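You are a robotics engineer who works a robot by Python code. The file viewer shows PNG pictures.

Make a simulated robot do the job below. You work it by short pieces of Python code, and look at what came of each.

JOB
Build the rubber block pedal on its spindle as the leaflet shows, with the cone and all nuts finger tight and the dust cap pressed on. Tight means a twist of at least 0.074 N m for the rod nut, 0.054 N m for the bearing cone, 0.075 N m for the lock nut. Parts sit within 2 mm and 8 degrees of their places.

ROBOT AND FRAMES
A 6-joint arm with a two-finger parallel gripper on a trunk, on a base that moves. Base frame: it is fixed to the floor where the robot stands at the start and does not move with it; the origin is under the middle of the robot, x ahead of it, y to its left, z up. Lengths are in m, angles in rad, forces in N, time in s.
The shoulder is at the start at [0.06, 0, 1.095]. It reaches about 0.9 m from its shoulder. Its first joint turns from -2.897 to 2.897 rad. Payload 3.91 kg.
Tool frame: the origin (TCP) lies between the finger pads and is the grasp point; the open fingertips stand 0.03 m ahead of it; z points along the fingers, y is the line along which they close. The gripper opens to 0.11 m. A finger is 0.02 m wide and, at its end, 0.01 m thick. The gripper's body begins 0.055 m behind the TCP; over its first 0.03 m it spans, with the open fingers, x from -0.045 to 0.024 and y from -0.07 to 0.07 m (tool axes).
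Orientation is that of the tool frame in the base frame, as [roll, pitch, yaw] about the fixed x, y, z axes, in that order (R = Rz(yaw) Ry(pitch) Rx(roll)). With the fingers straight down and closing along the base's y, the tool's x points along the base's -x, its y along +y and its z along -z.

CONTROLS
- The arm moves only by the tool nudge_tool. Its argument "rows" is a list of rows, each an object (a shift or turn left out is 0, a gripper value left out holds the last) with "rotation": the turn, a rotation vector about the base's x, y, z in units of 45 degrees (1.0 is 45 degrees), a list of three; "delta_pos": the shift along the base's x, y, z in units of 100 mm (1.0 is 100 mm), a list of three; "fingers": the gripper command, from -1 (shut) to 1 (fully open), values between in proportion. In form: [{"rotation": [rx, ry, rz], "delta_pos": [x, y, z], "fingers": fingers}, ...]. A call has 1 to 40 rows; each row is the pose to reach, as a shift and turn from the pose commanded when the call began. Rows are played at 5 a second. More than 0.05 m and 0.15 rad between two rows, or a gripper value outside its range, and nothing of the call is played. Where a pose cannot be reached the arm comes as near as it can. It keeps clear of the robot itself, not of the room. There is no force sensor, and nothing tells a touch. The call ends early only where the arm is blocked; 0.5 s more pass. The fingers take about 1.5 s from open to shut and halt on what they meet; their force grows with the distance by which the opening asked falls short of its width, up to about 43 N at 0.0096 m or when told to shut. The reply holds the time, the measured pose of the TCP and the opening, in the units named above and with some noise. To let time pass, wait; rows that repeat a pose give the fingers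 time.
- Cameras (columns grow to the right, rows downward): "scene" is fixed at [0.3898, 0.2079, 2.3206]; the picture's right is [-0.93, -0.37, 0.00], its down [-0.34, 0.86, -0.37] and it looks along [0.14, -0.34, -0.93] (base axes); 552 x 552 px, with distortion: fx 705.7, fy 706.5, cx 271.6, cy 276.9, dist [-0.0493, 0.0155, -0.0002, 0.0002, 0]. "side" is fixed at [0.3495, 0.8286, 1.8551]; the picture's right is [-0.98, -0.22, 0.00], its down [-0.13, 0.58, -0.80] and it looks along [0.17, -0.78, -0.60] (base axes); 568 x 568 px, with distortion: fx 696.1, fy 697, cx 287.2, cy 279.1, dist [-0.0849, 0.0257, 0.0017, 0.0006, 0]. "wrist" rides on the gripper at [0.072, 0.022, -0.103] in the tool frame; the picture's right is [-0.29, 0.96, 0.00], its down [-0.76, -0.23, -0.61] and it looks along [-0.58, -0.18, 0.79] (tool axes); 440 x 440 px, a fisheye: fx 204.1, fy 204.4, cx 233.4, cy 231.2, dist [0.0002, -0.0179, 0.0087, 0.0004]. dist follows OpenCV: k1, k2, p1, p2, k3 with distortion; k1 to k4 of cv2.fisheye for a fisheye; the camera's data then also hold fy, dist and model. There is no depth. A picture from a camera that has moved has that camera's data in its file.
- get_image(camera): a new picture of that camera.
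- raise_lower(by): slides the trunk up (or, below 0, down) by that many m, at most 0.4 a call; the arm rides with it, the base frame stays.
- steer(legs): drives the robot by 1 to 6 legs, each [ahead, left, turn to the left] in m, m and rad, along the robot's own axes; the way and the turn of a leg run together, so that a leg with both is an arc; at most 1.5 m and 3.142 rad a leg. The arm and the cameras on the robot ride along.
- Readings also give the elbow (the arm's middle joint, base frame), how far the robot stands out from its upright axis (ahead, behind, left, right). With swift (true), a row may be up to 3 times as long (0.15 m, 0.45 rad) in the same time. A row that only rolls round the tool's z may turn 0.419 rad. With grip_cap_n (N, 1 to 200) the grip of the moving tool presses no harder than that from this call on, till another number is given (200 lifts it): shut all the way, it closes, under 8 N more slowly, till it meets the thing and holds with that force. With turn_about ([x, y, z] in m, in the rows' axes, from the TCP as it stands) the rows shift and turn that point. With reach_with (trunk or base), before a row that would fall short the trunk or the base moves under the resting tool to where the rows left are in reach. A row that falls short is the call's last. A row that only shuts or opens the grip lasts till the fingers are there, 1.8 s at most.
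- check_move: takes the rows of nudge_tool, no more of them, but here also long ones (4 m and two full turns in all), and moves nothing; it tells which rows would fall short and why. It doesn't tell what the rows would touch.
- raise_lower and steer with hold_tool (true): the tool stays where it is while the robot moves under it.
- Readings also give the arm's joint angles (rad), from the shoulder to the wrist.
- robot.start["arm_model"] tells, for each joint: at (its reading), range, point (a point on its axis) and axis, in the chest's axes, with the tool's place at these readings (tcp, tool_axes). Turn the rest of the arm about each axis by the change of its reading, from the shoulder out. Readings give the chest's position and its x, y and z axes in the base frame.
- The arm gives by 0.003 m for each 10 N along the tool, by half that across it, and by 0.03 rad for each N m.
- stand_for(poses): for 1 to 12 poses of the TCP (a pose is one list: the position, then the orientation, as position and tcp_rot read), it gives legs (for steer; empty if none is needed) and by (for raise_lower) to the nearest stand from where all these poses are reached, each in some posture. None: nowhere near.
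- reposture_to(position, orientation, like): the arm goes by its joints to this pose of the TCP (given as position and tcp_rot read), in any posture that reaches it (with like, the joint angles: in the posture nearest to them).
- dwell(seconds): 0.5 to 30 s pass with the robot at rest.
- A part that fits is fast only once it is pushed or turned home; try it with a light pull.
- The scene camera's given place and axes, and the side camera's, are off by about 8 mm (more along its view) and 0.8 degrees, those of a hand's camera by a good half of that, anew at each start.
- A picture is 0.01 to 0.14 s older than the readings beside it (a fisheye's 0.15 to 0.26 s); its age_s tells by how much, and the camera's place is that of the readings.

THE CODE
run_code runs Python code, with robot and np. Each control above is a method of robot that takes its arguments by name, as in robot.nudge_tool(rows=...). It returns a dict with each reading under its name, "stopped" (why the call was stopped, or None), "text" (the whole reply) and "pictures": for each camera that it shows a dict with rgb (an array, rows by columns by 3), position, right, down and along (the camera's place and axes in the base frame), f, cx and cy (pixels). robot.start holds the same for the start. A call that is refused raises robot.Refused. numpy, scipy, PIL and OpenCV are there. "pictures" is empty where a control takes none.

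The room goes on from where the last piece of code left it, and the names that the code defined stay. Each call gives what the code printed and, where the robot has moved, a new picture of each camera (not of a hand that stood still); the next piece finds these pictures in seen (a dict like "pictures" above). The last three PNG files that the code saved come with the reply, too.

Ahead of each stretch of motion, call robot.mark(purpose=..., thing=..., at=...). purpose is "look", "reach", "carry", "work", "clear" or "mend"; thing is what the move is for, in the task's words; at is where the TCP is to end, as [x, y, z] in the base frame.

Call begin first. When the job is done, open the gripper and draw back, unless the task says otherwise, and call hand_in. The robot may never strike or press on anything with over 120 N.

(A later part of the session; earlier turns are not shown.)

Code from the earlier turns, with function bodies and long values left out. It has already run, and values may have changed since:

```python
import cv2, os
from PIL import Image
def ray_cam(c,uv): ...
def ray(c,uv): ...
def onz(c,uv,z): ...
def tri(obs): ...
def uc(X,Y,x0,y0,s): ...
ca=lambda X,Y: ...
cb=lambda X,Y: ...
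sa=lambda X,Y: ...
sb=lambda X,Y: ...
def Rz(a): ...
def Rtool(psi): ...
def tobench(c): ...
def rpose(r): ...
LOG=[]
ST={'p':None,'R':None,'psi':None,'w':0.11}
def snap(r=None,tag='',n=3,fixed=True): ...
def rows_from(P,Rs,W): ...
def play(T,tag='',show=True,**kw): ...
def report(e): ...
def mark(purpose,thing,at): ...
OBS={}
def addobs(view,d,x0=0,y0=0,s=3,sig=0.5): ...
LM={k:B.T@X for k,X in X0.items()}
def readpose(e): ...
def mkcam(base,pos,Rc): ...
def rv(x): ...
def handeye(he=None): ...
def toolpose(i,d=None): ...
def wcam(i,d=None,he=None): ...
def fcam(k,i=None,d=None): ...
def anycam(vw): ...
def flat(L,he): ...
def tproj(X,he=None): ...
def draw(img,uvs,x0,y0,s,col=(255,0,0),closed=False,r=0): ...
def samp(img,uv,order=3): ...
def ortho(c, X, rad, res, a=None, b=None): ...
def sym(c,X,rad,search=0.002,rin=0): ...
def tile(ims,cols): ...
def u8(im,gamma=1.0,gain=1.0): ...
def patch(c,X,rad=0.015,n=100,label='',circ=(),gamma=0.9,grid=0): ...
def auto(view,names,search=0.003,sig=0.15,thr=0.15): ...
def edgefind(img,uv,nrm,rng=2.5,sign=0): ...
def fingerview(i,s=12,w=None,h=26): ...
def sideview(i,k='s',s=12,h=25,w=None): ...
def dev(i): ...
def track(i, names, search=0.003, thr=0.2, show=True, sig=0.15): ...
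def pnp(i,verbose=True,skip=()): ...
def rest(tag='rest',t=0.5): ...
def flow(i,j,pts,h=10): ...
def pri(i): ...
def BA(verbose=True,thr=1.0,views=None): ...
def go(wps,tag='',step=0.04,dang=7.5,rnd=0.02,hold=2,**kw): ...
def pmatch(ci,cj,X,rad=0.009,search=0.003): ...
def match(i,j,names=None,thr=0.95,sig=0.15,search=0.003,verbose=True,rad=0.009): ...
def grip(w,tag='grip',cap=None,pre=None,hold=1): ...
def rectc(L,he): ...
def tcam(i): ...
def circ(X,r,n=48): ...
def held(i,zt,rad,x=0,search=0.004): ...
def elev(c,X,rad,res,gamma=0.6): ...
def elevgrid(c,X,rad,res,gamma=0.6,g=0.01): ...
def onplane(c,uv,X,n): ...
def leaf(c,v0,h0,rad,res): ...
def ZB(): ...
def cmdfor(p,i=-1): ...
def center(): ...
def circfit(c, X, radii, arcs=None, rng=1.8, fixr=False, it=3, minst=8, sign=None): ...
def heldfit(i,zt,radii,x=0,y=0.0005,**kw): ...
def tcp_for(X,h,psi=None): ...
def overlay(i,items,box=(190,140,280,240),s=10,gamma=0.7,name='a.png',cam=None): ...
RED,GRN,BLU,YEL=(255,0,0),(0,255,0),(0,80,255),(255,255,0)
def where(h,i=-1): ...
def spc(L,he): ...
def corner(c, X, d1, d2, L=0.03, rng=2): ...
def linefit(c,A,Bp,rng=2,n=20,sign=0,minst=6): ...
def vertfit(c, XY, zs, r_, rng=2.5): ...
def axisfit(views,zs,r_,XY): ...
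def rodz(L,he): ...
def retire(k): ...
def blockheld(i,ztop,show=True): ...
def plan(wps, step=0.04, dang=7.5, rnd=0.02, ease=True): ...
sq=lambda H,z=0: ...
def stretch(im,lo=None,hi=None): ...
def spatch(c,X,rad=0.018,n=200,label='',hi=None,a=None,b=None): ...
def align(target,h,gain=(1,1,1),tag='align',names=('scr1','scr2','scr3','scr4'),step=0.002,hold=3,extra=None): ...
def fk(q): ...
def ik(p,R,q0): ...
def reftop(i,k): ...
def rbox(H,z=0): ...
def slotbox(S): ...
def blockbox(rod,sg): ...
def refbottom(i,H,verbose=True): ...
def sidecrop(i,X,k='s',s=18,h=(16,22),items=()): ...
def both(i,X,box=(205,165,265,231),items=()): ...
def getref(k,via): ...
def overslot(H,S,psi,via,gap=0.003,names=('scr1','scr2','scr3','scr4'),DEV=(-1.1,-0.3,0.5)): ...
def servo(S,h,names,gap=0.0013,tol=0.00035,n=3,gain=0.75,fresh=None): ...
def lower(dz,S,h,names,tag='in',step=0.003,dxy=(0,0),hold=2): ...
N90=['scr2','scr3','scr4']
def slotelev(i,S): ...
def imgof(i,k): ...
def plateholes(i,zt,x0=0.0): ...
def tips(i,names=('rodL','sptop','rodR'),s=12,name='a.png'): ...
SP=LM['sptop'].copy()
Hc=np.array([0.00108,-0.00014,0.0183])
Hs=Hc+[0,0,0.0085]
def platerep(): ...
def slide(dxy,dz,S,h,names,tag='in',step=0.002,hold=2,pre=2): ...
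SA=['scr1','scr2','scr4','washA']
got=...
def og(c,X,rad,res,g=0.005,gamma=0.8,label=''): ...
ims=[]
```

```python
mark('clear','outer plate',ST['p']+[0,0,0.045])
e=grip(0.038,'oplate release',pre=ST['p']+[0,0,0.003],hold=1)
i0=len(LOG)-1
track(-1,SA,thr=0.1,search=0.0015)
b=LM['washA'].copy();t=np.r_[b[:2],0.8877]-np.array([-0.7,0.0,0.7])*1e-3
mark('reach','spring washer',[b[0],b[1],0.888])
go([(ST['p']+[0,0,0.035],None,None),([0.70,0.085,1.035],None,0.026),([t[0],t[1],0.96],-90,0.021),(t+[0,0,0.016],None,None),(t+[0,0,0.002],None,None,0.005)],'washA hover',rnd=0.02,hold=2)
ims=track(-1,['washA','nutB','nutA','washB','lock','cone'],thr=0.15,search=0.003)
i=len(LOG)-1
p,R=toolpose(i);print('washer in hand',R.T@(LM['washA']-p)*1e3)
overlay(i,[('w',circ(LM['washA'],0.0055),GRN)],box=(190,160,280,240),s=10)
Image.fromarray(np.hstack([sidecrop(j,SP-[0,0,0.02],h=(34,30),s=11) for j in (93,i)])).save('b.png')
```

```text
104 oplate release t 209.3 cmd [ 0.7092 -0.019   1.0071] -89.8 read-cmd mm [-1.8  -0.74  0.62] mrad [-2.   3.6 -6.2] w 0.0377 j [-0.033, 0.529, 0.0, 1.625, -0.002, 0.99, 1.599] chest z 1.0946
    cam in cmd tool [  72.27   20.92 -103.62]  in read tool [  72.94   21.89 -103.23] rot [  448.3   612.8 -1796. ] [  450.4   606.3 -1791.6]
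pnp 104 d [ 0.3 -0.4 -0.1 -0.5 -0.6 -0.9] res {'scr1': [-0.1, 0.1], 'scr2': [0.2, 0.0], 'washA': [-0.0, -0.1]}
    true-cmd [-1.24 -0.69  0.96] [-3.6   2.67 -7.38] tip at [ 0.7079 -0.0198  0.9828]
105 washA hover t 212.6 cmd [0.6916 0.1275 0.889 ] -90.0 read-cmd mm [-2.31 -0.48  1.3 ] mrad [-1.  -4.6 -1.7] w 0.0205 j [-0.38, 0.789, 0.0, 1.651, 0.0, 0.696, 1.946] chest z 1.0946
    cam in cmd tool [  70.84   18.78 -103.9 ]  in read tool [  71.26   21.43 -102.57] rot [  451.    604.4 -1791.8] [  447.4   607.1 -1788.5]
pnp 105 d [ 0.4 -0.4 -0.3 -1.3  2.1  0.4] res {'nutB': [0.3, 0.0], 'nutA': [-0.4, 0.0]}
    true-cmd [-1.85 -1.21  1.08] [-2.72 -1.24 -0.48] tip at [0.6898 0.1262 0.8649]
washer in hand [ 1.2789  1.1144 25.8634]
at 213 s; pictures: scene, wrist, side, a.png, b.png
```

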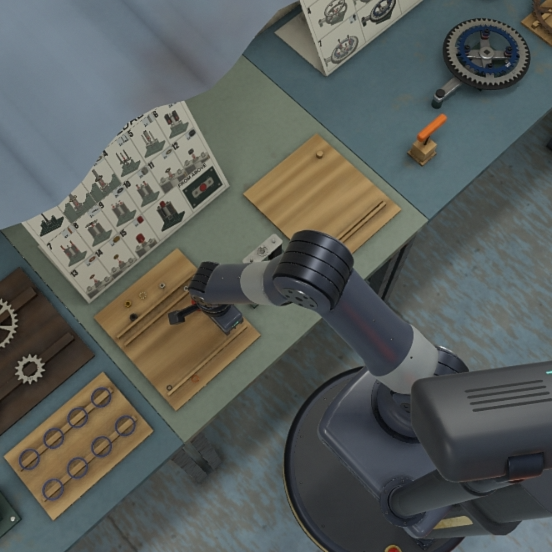

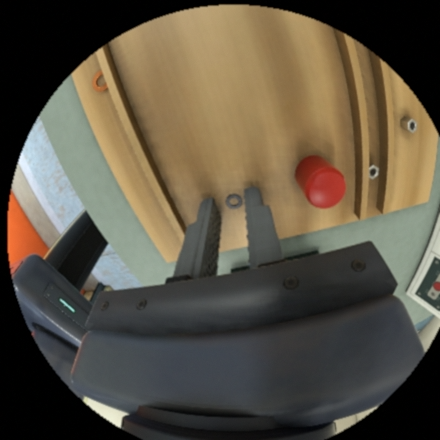

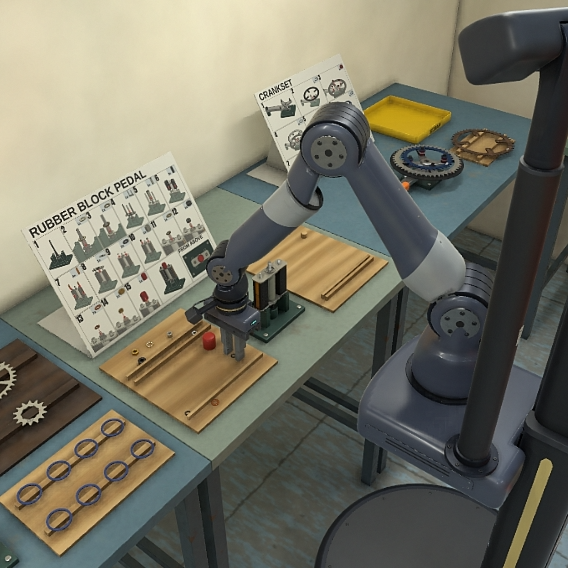

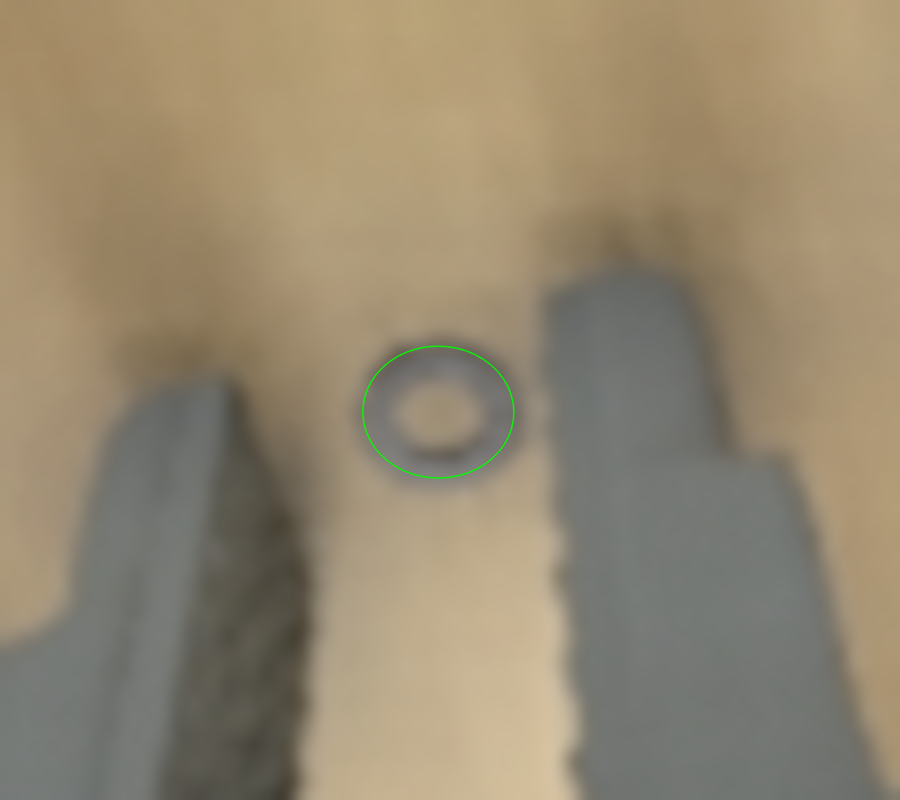

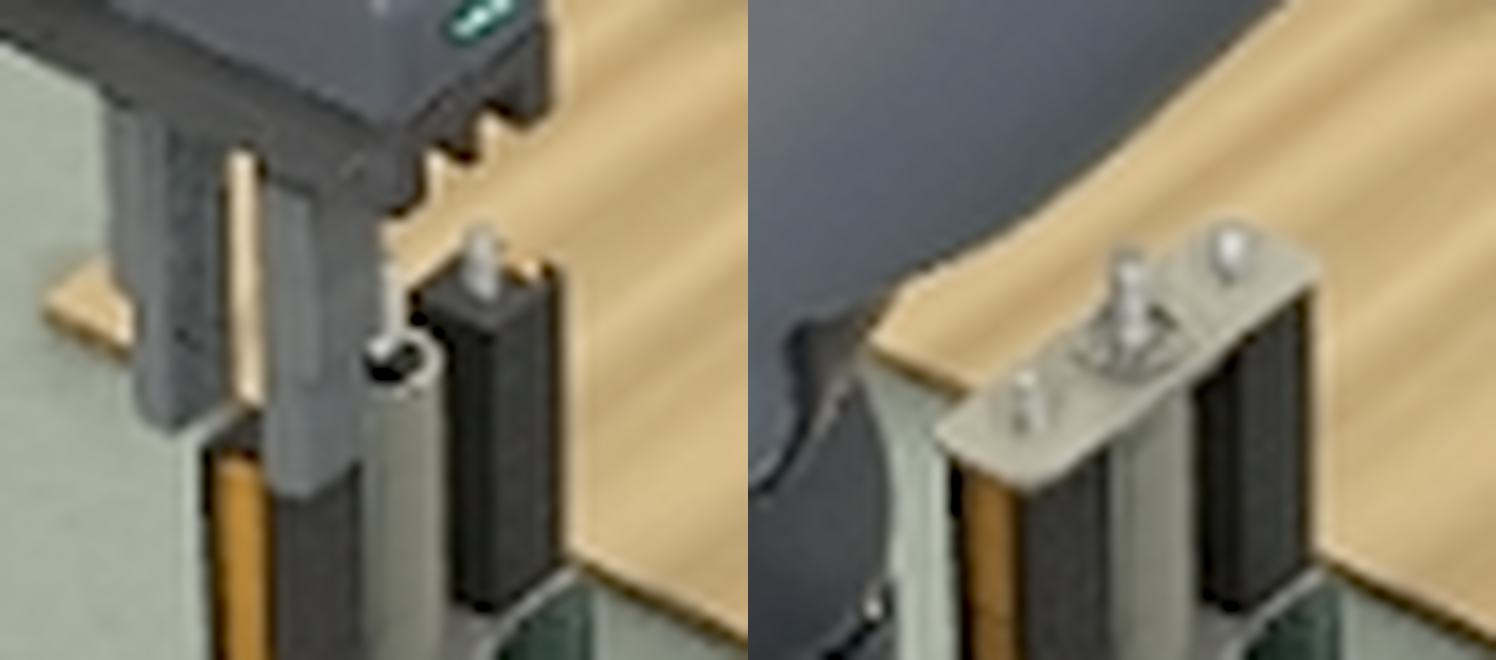

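```python
q=np.r_[ST['p'],ST['psi'],ST['w']];q[:3]+=[0.0003,0.0003,-0.0032]
q2=q.copy();q2[4]=0
e=play(np.array([q,q,q2,q2,q2]),'washA grip',grip_cap_n=10);i=len(LOG)-1
retire('washA')
track(-1,['nutB','nutA'],thr=0.15,search=0.003)
p,R=toolpose(i);zt=(R.T@(np.r_[p[:2],0.8642]-p))[2];print('zt',zt)
H,r_,err,uv=heldfit(i,zt,[0.0031,0.0056],x=0.001,y=0);print(H*1e3,r_*1e3,err)
overlay(i,[('t',circ(H,r_[0]),RED),('t',circ(H,r_[1]),RED),('p',uv,BLU)],box=(205,175,260,225),s=16)
```

```text
106 washA grip t 214.5 cmd [0.6919 0.1278 0.8858] -90.0 read-cmd mm [-2.09 -1.64  2.6 ] mrad [ 2.  -1.6 -2.8] w 0.0107 j [-0.379, 0.798, 0.0, 1.646, 0.0, 0.698, 1.943] chest z 1.0946
    cam in cmd tool [  69.79   20.16 -104.7 ]  in read tool [  71.7    22.21 -101.92] rot [  448.8   607.5 -1791. ] [  450.2   609.4 -1787.5]
pnp 106 d [ 0.5 -0.3 -0.3 -1.5  2.3  0.7] res {'nutB': [0.4, 0.0], 'nutA': [-0.4, -0.0]}
    true-cmd [-1.18 -2.18  2.11] [-1.42  2.13 -0.89] tip at [0.6906 0.1256 0.8627]
zt 0.023713920012811092
[ 1.0375 -0.0238 23.7139] [3.5719 6.6586] 0.12362131522050701
at 215 s; pictures: scene, wrist, side, a.png
```

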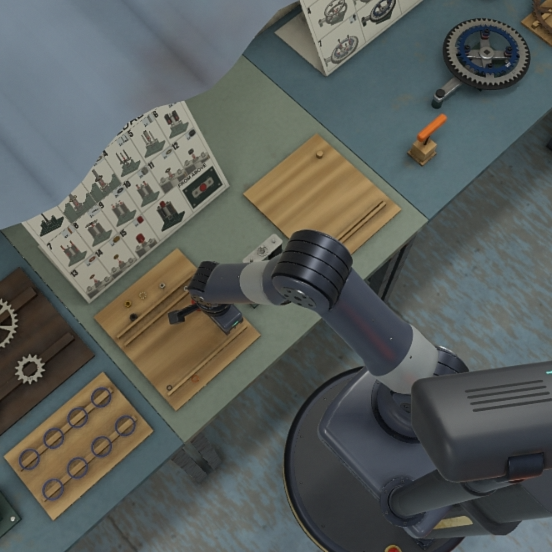

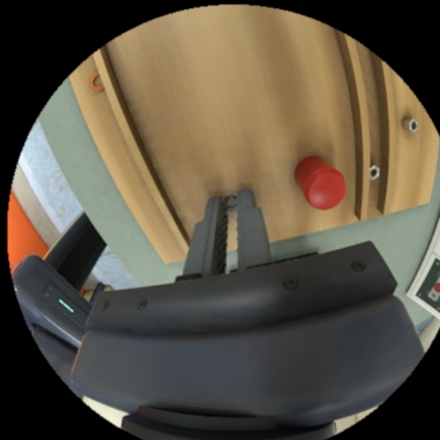

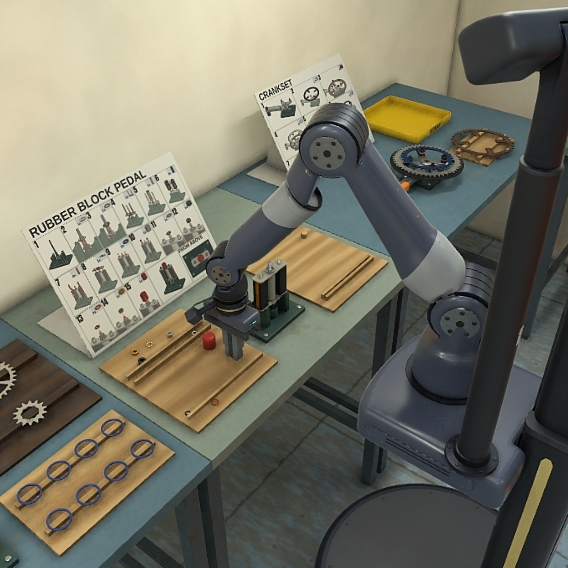

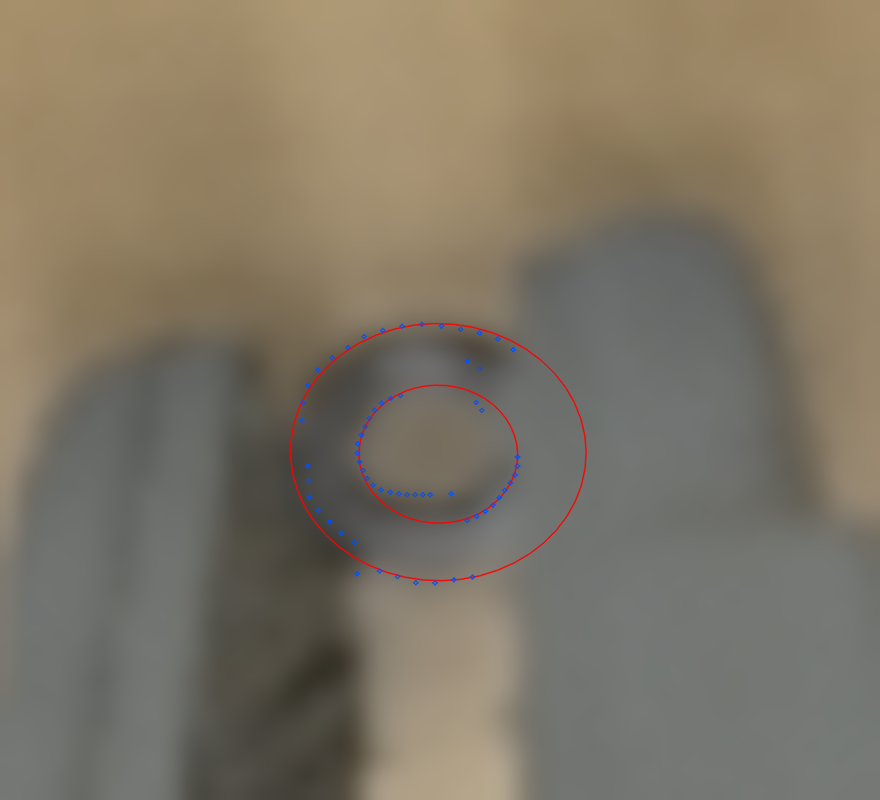

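```python
Hw=np.array([0.0012,-0.0002,0.0252]);RL=LM['rodL'].copy();RR=LM['rodR'].copy()
DEV=np.array([-0.8,-0.3,0.8])*1e-3
t=tcp_for(RL+[0,0,0.002],Hw,-90.0)-DEV
mark('carry','spring washer',[t[0],t[1],1.017])
go([(ST['p']+[0,0,0.05],None,None),([0.703,0.075,1.042],None,None),(t+[0,0,0.014],None,None,0.018),(t,None,None,0.004)],'washA over',rnd=0.02)
SA=['scr1','scr2','scr3','scr4']
track(-1,SA,thr=0.1,search=0.002)
print('err',(RL-where(Hw))*1e3,LOG[-1]['width'])
def ringrep(X,h,r_in,r_out,rr=0.003,th=0.0016):
    print('err',np.round((X-where(h))*1e3,2),'w',LOG[-1]['width'])
    both(-1,X,box=(205,173,259,232),items=[('w',circ(X,rr),GRN),('t',circ(h-[0,0,th],r_in),RED),('t',circ(h-[0,0,th],r_out),RED)])
ringrep(RL,Hw,0.0032,0.0057)
```

```text
107 washA over t 218.3 cmd [0.7093 0.0113 1.0256] -90.0 read-cmd mm [ 0.6  -3.64  1.21] mrad [ 2.  -1.6 -2.8] w 0.0107 j [-0.101, 0.501, 0.0, 1.6, 0.0, 1.04, 1.667] chest z 1.0946
    cam in cmd tool [  69.05   21.04 -104.91]  in read tool [  72.95   20.41 -103.52] rot [  450.8   607.6 -1792.2] [  452.2   609.5 -1788.8]
pnp 107 d [-1.   0.6  0.4 -0.2  3.  -1. ] res {'scr1': [-0.2, 0.1], 'scr2': [0.1, -0.2], 'scr3': [-9.7, 2.3], 'scr4': [0.3, -0.2]}
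    true-cmd [-0.84 -2.68  2.19] [-0.84  2.13 -3.12] tip at [0.7084 0.0086 1.0026]
err [ 0.0922  2.3997 -3.3894] 0.0107
err [ 0.09  2.4  -3.39] w 0.0107
at 218 s; pictures: scene, wrist, side, a.png
```

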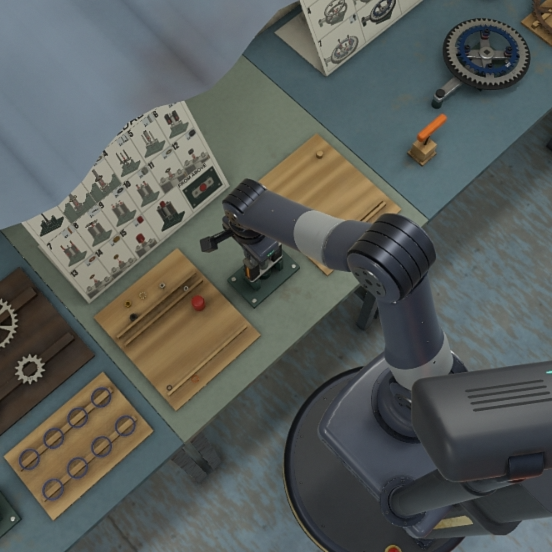

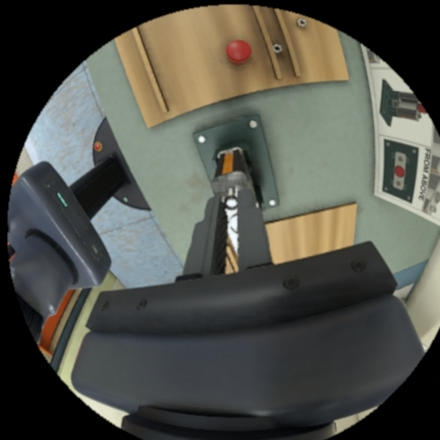

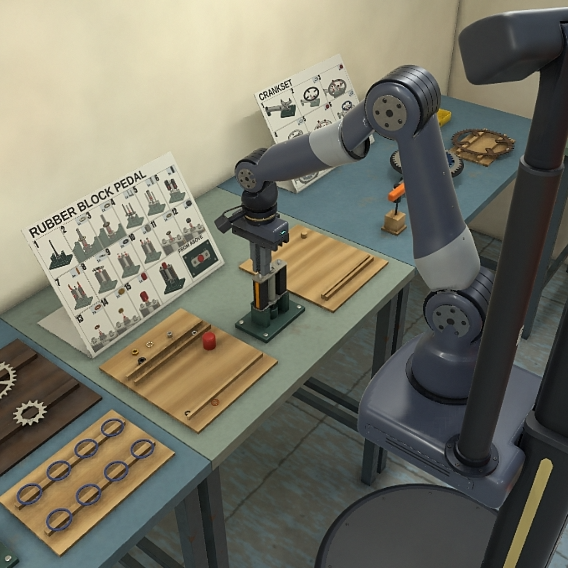

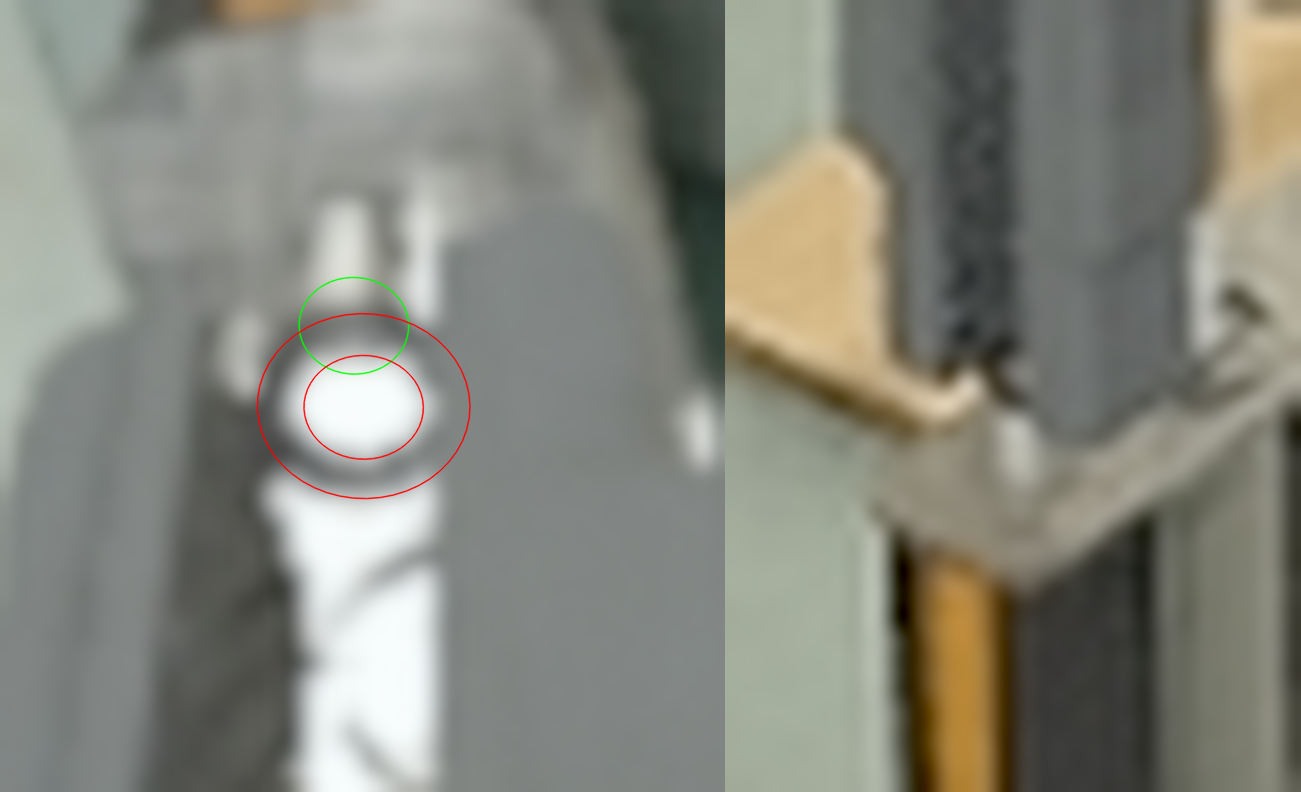

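```python
SA=['scr1','scr2','scr4'];OBS.pop((107,'scr3'),None)
track(-1,SA,thr=0.1,search=0.002)
H,r_,err,uv=heldfit(107,0.0244,[0.0035],x=0.001,y=0);print(H*1e3,r_*1e3,err)
Hw=np.array([H[0],H[1],0.0252]);print((RL-where(Hw))*1e3)
e=RL-where(Hw)
got=lower(0.0015,RL,Hw,SA,dxy=(0.3*e[0],0.45*e[1]),step=0.002,hold=3)
ringrep(RL,Hw,0.0032,0.0057,th=0.0008)
```

```text
pnp 107 d [-1.   0.4 -0.1  0.6  1.7  0.6] res {'scr1': [-0.2, 0.1], 'scr2': [-0.0, -0.2], 'scr4': [0.1, 0.0]}
    true-cmd [-0.88 -2.83  1.77] [-0.06  0.81 -1.52] tip at [0.7084 0.0085 1.0022]
[ 1.2032 -0.5852 24.4   ] [3.4918] 0.13956048058220288
[ 0.4871  2.5297 -2.9672]
pnp 108 d [-0.7  0.2 -0.1 -0.1  1.3 -0. ] res {'scr1': [-0.2, 0.0], 'scr2': [0.1, -0.1], 'scr4': [0.0, 0.1]}
    true-cmd [-1.52 -1.21  1.27] [-1.18  1.68 -1.96] tip at [0.7079 0.0112 1.0002]
  lowered 2.0 of 1.5 err [ 0.9962 -0.1996 -0.9658]
err [ 1.   -0.2  -0.97] w 0.0107
at 220 s; pictures: scene, wrist, side, a.png
```

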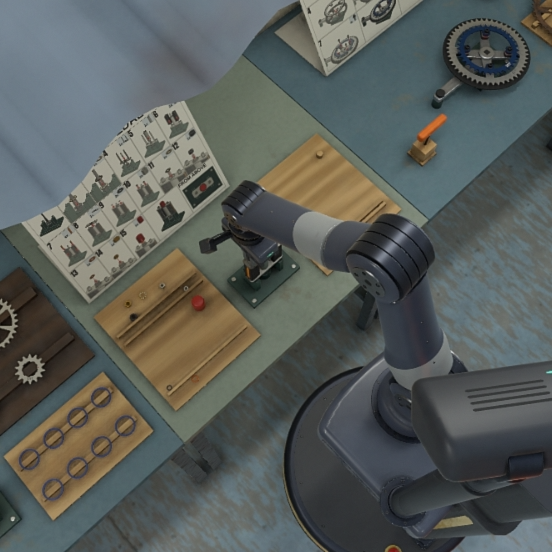

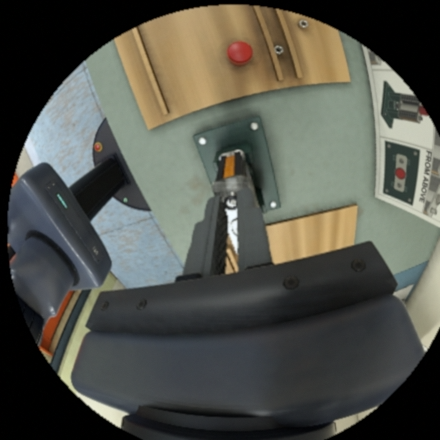

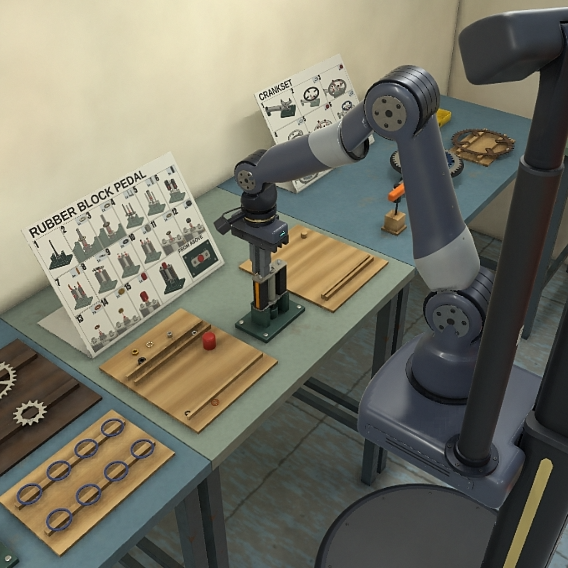

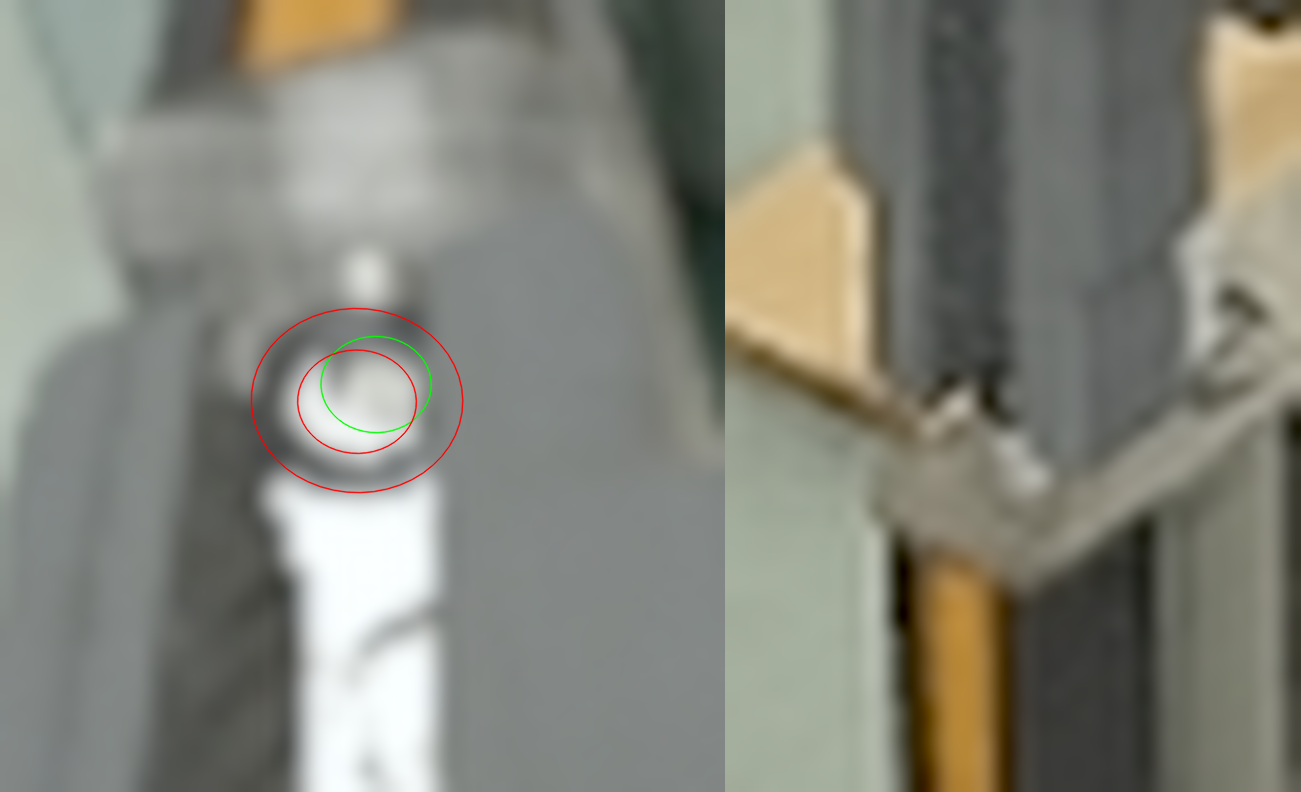

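```python
got=slide([0.00055,-0.0002],0.0035,RL,Hw,SA)
ringrep(RL,Hw,0.0032,0.0057,th=0.0008)
```

```text
pnp 109 d [-0.7  0.1 -0.3  0.2  1.4  0.7] res {'scr1': [-0.2, 0.1], 'scr2': [0.1, -0.0], 'scr4': [0.0, -0.0]}
    true-cmd [-1.75 -1.48  1.17] [-2.08  1.06 -1.16] tip at [0.7082 0.0107 0.9966]
  lowered 3.6 of 3.5 err [0.67 0.29 2.63]
err [0.67 0.29 2.63] w 0.0107
at 221 s; pictures: scene, wrist, side, a.png
```

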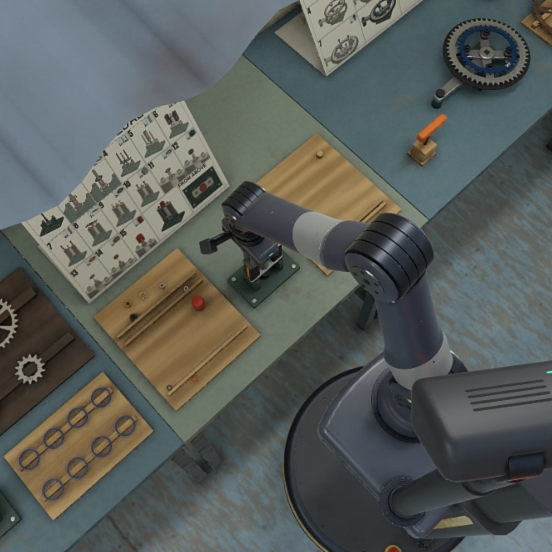

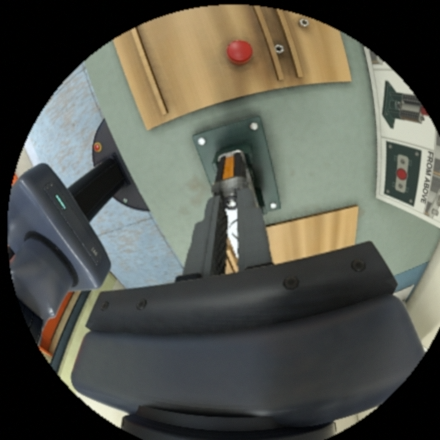

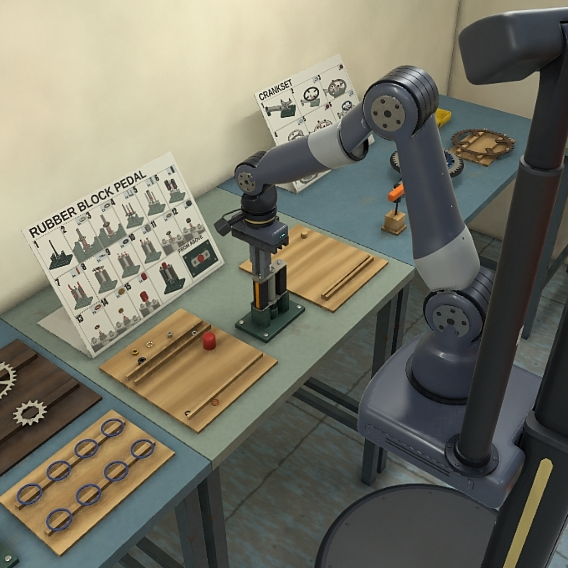

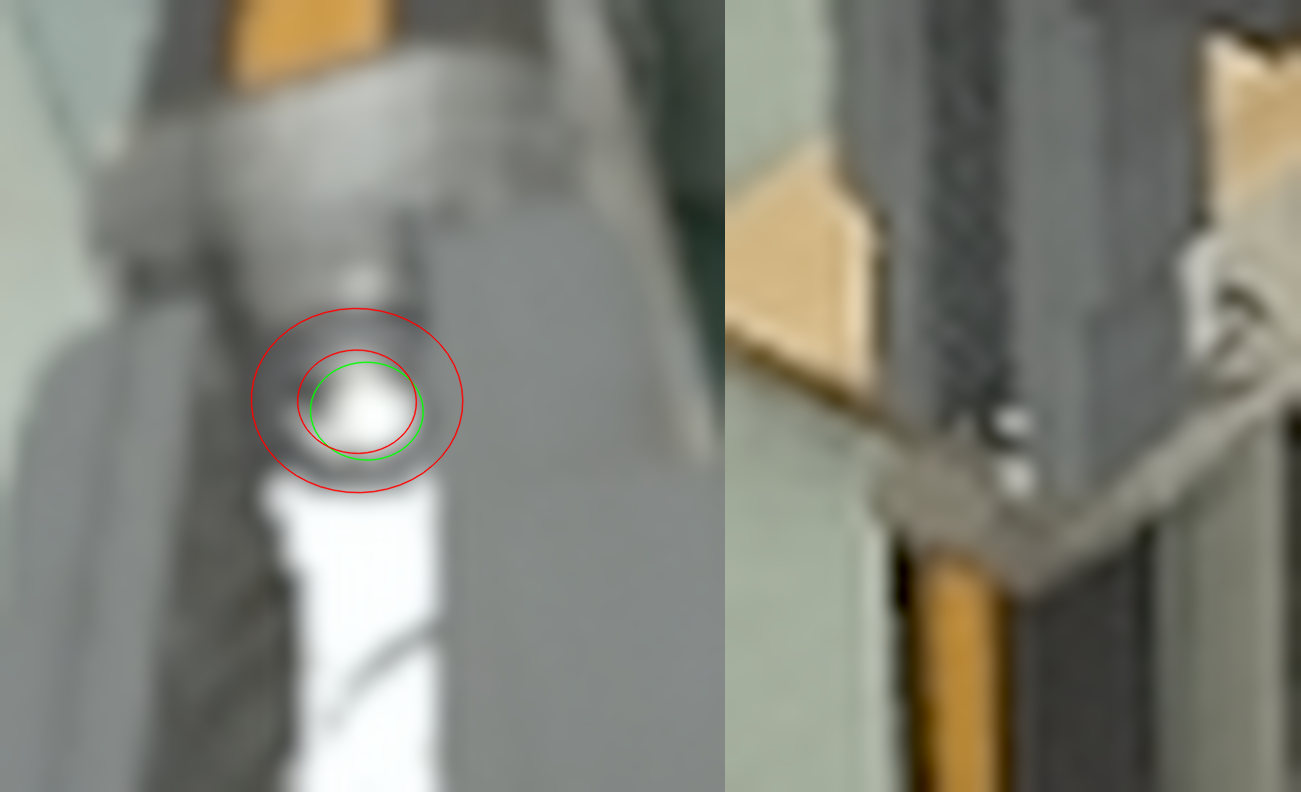

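```python
q=np.r_[ST['p'],ST['psi'],ST['w']];T=[]
for dz in (0.0025,0.005):
    a=q.copy();a[:3]+=[0.0001,0.0001,-dz];T.append(a)
a=a.copy();a[4]=0.019;T+=[a,a,a]
e=play(np.array(T),'washA release')
track(-1,SA,thr=0.1,search=0.0015);i0=len(LOG)-1
b=LM['washB'].copy();t=np.array([0.6608,b[1],0.8877])-np.array([-0.7,0.7,0.7])*1e-3
mark('reach','spring washer',[0.6608,b[1],0.888])
go([(ST['p']+[0,0,0.028],None,None),([0.695,0.09,1.03],-70,None),([t[0],t[1],0.95],-0.5,0.022),(t+[0,0,0.028],None,None),(t+[0,0,0.017],None,None,0.005)],'washB hover',rnd=0.02,hold=2)
i=len(LOG)-1
ims=track(-1,['washB','lock','cone','nutA'],thr=0.15,search=0.003)
p,R=toolpose(i);print('washer in hand',R.T@(LM['washB']-p)*1e3)
rail=lambda u0,u1,v0,v1,z=0.875:np.array([[u0,v0,z],[u1,v0,z],[u1,v1,z],[u0,v1,z]])
overlay(i,[('w',circ(LM['washB'],0.0055),GRN),('w',np.array([[0.648,v,0.875] for v in np.linspace(0.26,0.311,12)]+[[0.642,v,0.875] for v in np.linspace(0.311,0.26,12)]),RED)],box=(180,150,290,240),s=10)
Image.fromarray(np.hstack([sidecrop(i,SP-[0,0,0.02],h=(34,30),s=11),overlay(i0,[('w',circ(np.r_[RL[:2],0.992],0.0057),GRN)],box=(200,165,266,231),s=10,name=None)])).save('b.png')
```

```text
110 washA release t 222.2 cmd [0.7101 0.0123 1.0156] -90.0 read-cmd mm [-1.04 -0.76  1.21] mrad [-0.  -0.6 -2.8] w 0.0183 j [-0.108, 0.52, 0.0, 1.607, 0.0, 1.016, 1.674] chest z 1.0946
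    cam in cmd tool [  70.08   21.59 -103.31]  in read tool [  70.9    22.5  -102.09] rot [  449.1   609.2 -1790.9] [  449.3   608.9 -1788.1]
pnp 110 d [-0.5  0.2 -0.   0.3  0.8 -0.1] res {'scr1': [-0.1, 0.2], 'scr2': [-0.0, -0.2], 'scr4': [0.1, 0.0]}
    true-cmd [-0.98 -1.13  1.03] [-1.22  1.54 -2.  ] tip at [0.709  0.0112 0.9914]
111 washB hover t 227.1 cmd [0.6615 0.2991 0.904 ] -0.5 read-cmd mm [-2.15  0.78 -0.5 ] mrad [ 1.6  2.  -0.8] w 0.0217 j [-0.731, 0.876, 0.0, 1.401, 0.005, 0.862, 0.73] chest z 1.0945
    cam in cmd tool [  74.34   21.23 -102.4 ]  in read tool [  72.4    20.57 -102.72] rot [  449.9   602.6 -1793.1] [  450.8   605.1 -1791.5]
washer in hand [ 2.3191  0.1342 39.3575]
at 227 s; pictures: scene, wrist, side, a.png, b.png
```

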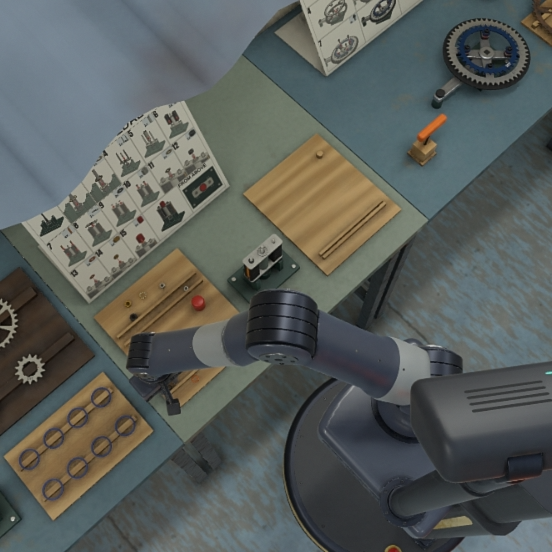

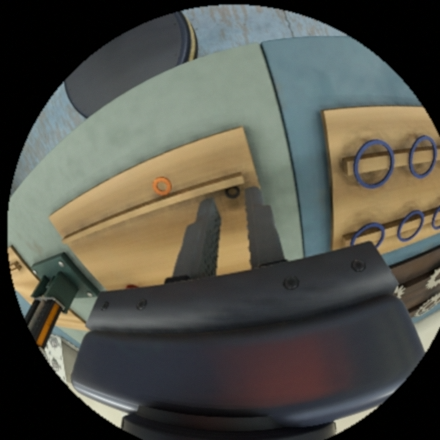

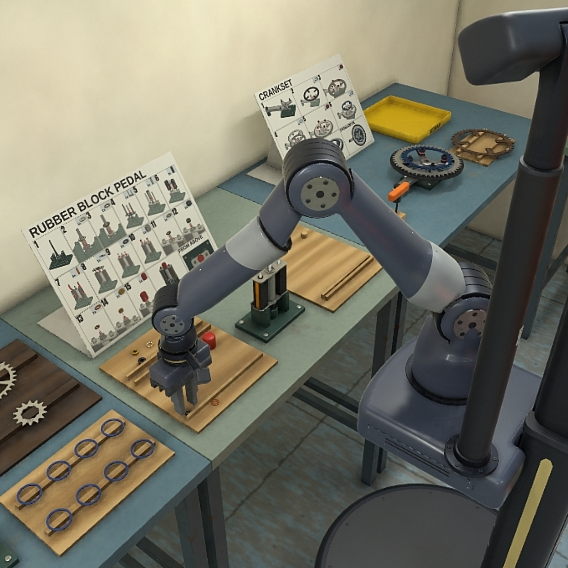

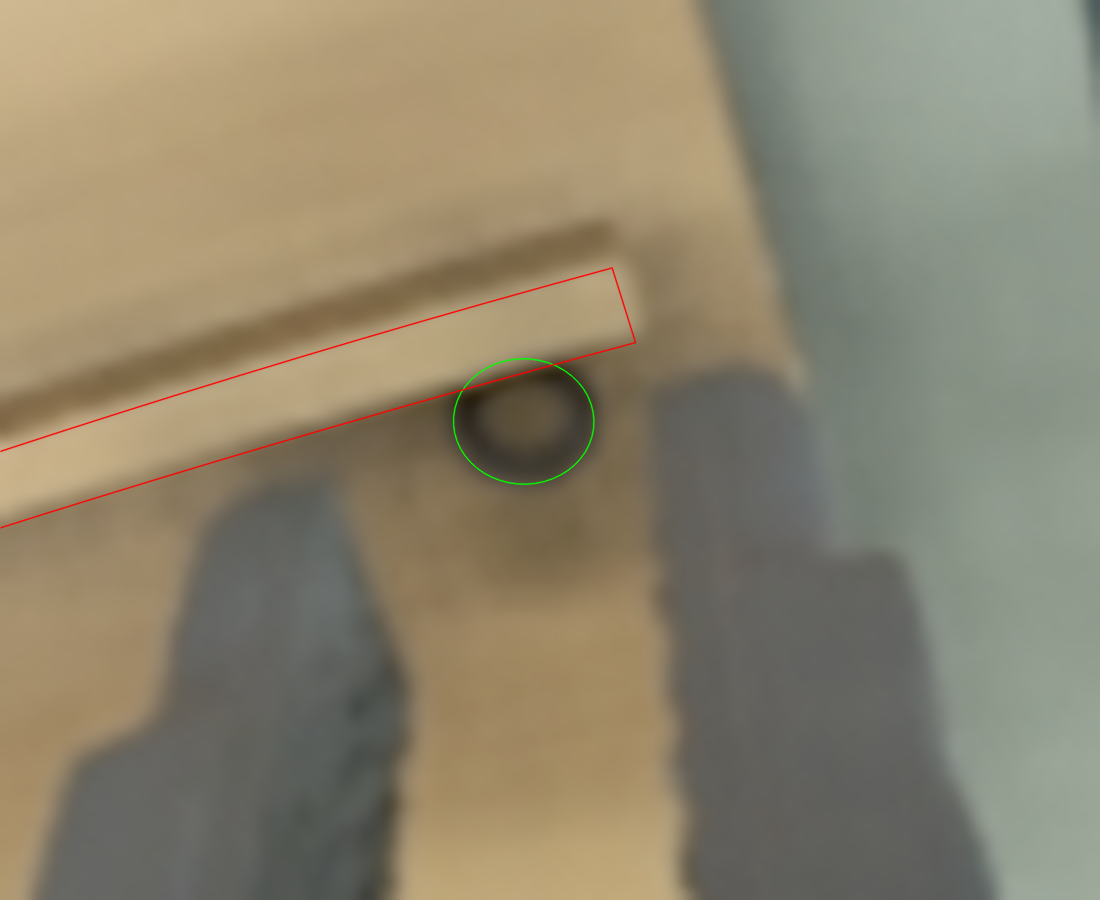

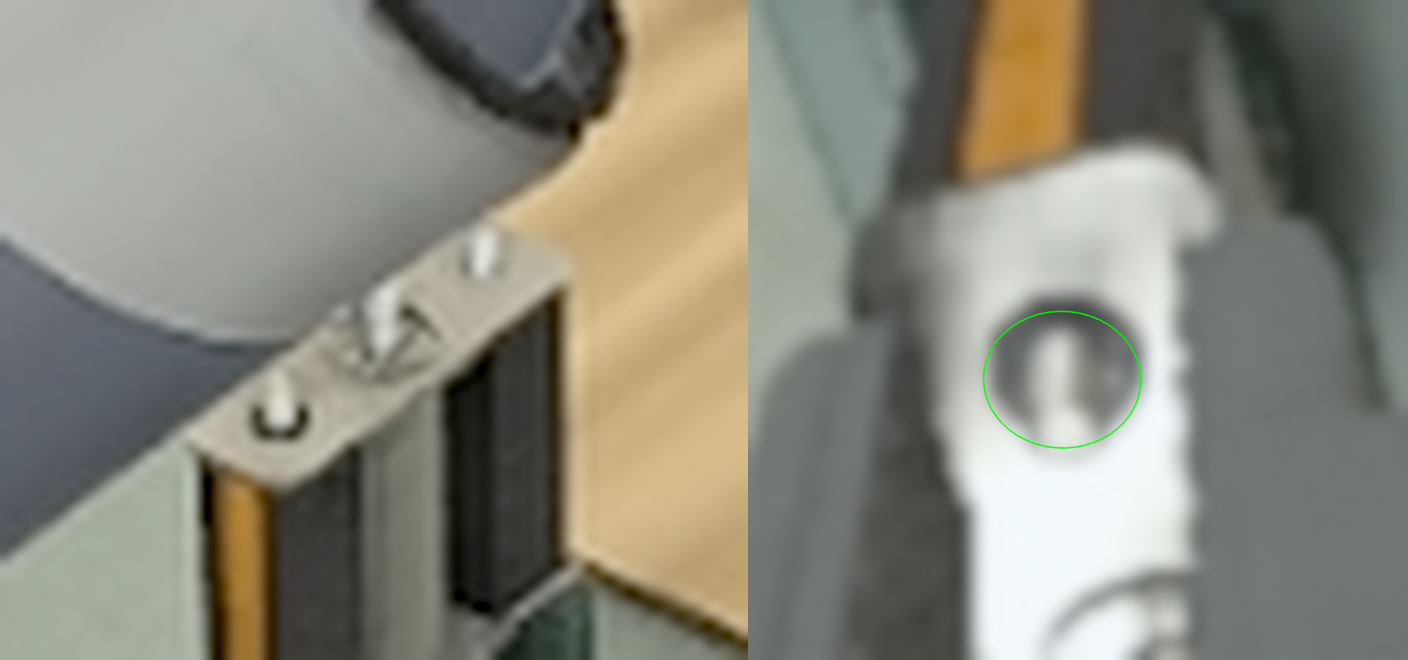

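```python
T=plan([(np.array([0.6622,ST['p'][1],0.8980]),None,None,0.004),(np.array([0.6622,ST['p'][1],0.8860]),None,None,0.005)],rnd=0.002)
q2=T[-1].copy();q2[4]=0
e=play(np.vstack([T,T[-1:],q2,q2,q2]),'washB grip',grip_cap_n=10);i=len(LOG)-1
retire('washB')
try: match(111,i,['b1c3','b1c4','tab'],thr=0.8,rad=0.009)
except Exception as ex: print(ex)
p,R=toolpose(i);print(p,R.T@(LM['washB']-p)*1e3)
overlay(i,[('t',circ(np.array([0.004,-0.0004,0.0236]),r),RED) for r in (0.0032,0.0057)],box=(205,170,260,220),s=16,gamma=0.55)
```

```text
112 washB grip t 229.9 cmd [0.6622 0.2991 0.886 ] -0.5 read-cmd mm [-0.85  0.28  1.9 ] mrad [ 0.4  2.  -2.8] w 0.0111 j [-0.728, 0.911, 0.0, 1.395, 0.002, 0.834, 0.73] chest z 1.0945
    cam in cmd tool [  71.65   20.63 -105.3 ]  in read tool [  71.06   20.2  -103.25] rot [  449.3   606.2 -1791.4] [  451.5   607.  -1788.3]
pnp 112 d [-1.   0.  -0.1  0.1  0.2  1.2] res {'b1c3': [0.0, -0.0], 'b1c4': [0.1, 0.1], 'tab': [-0.1, -0.1]}
    true-cmd [-1.29 -0.22  2.27] [ 0.33  0.45 -0.46] tip at [0.6609 0.2989 0.8631]
    low {}
[0.6609 0.2989 0.8883] [ 4.113   0.8777 23.9833]
at 230 s; pictures: scene, wrist, side, a.png
```

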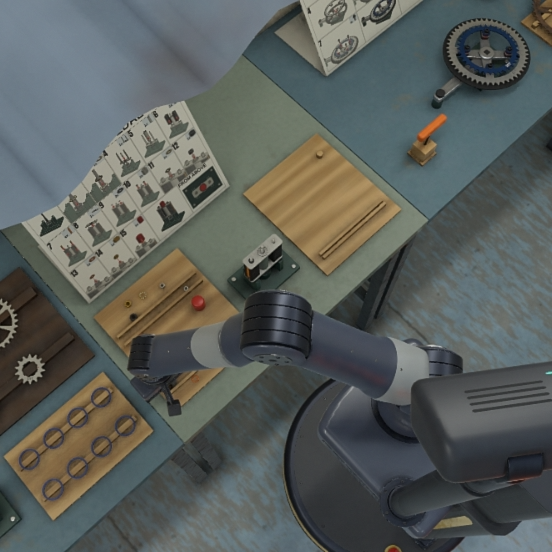

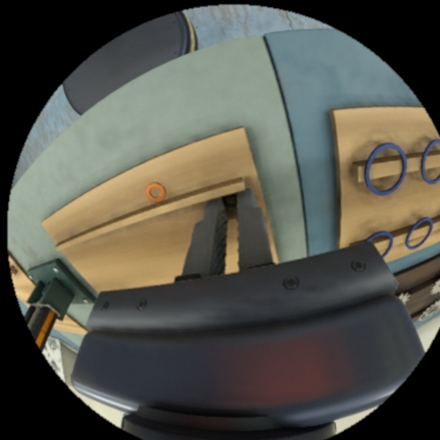

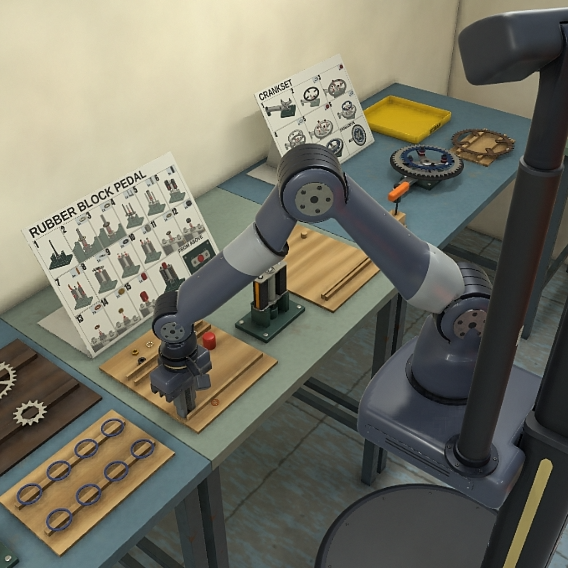

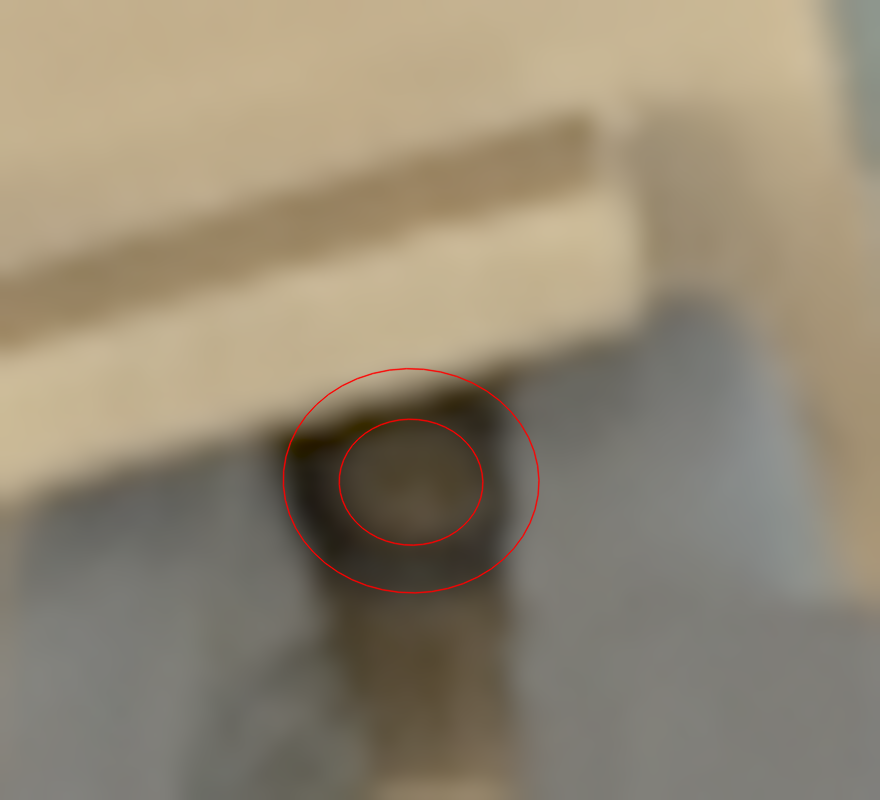

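```python
Hw=np.array([0.0042,-0.0004,0.0252])
DEV=np.array([-1.2,-1.5,1.1])*1e-3
t=tcp_for(RR+[0,0,0.002],Hw,90.0)-DEV
mark('carry','spring washer',[t[0],t[1],1.017])
go([(ST['p']+[0.001,0,0.05],None,None),([0.680,0.07,1.052],62,None),([0.695,t[1]+0.006,1.052],88,None,0.03),(t+[0,0,0.013],90,None,0.012),(t,None,None,0.004)],'washB over',rnd=0.015)
track(-1,N90,thr=0.1,search=0.002)
H,r_,err,uv=heldfit(-1,0.0244,[0.0035],x=0.0042,y=-0.0004);print(H*1e3,r_*1e3,err)
ringrep(RR,Hw,0.0032,0.0057,th=0.0008)
```

```text
113 washB over t 235.6 cmd [ 0.7091 -0.0436  1.0255] 90.0 read-cmd mm [-2.36 -0.76  1.54] mrad [ 3.  -0.6 -7.2] w 0.0111 j [0.026, 0.496, 0.0, 1.609, 0.003, 1.038, -1.602] chest z 1.0948
    cam in cmd tool [  75.08   23.47 -104.14]  in read tool [  74.16   20.52 -102.84] rot [  451.4   610.4 -1794.9] [  450.8   605.5 -1788.7]
pnp 113 d [-0.   0.5  0.   0.7 -0.3  1. ] res {'scr2': [-0.0, -0.1], 'scr3': [0.0, -0.0], 'scr4': [-0.0, 0.2]}
    true-cmd [-2.02 -1.32  1.79] [ 4.81 -0.72 -4.98] tip at [ 0.7071 -0.0448  1.002 ]
[ 5.21    0.2628 24.4   ] [4.4232] 0.09151474932218503
err [ 0.83 -0.3  -2.67] w 0.0111
at 236 s; pictures: scene, wrist, side, a.png
```

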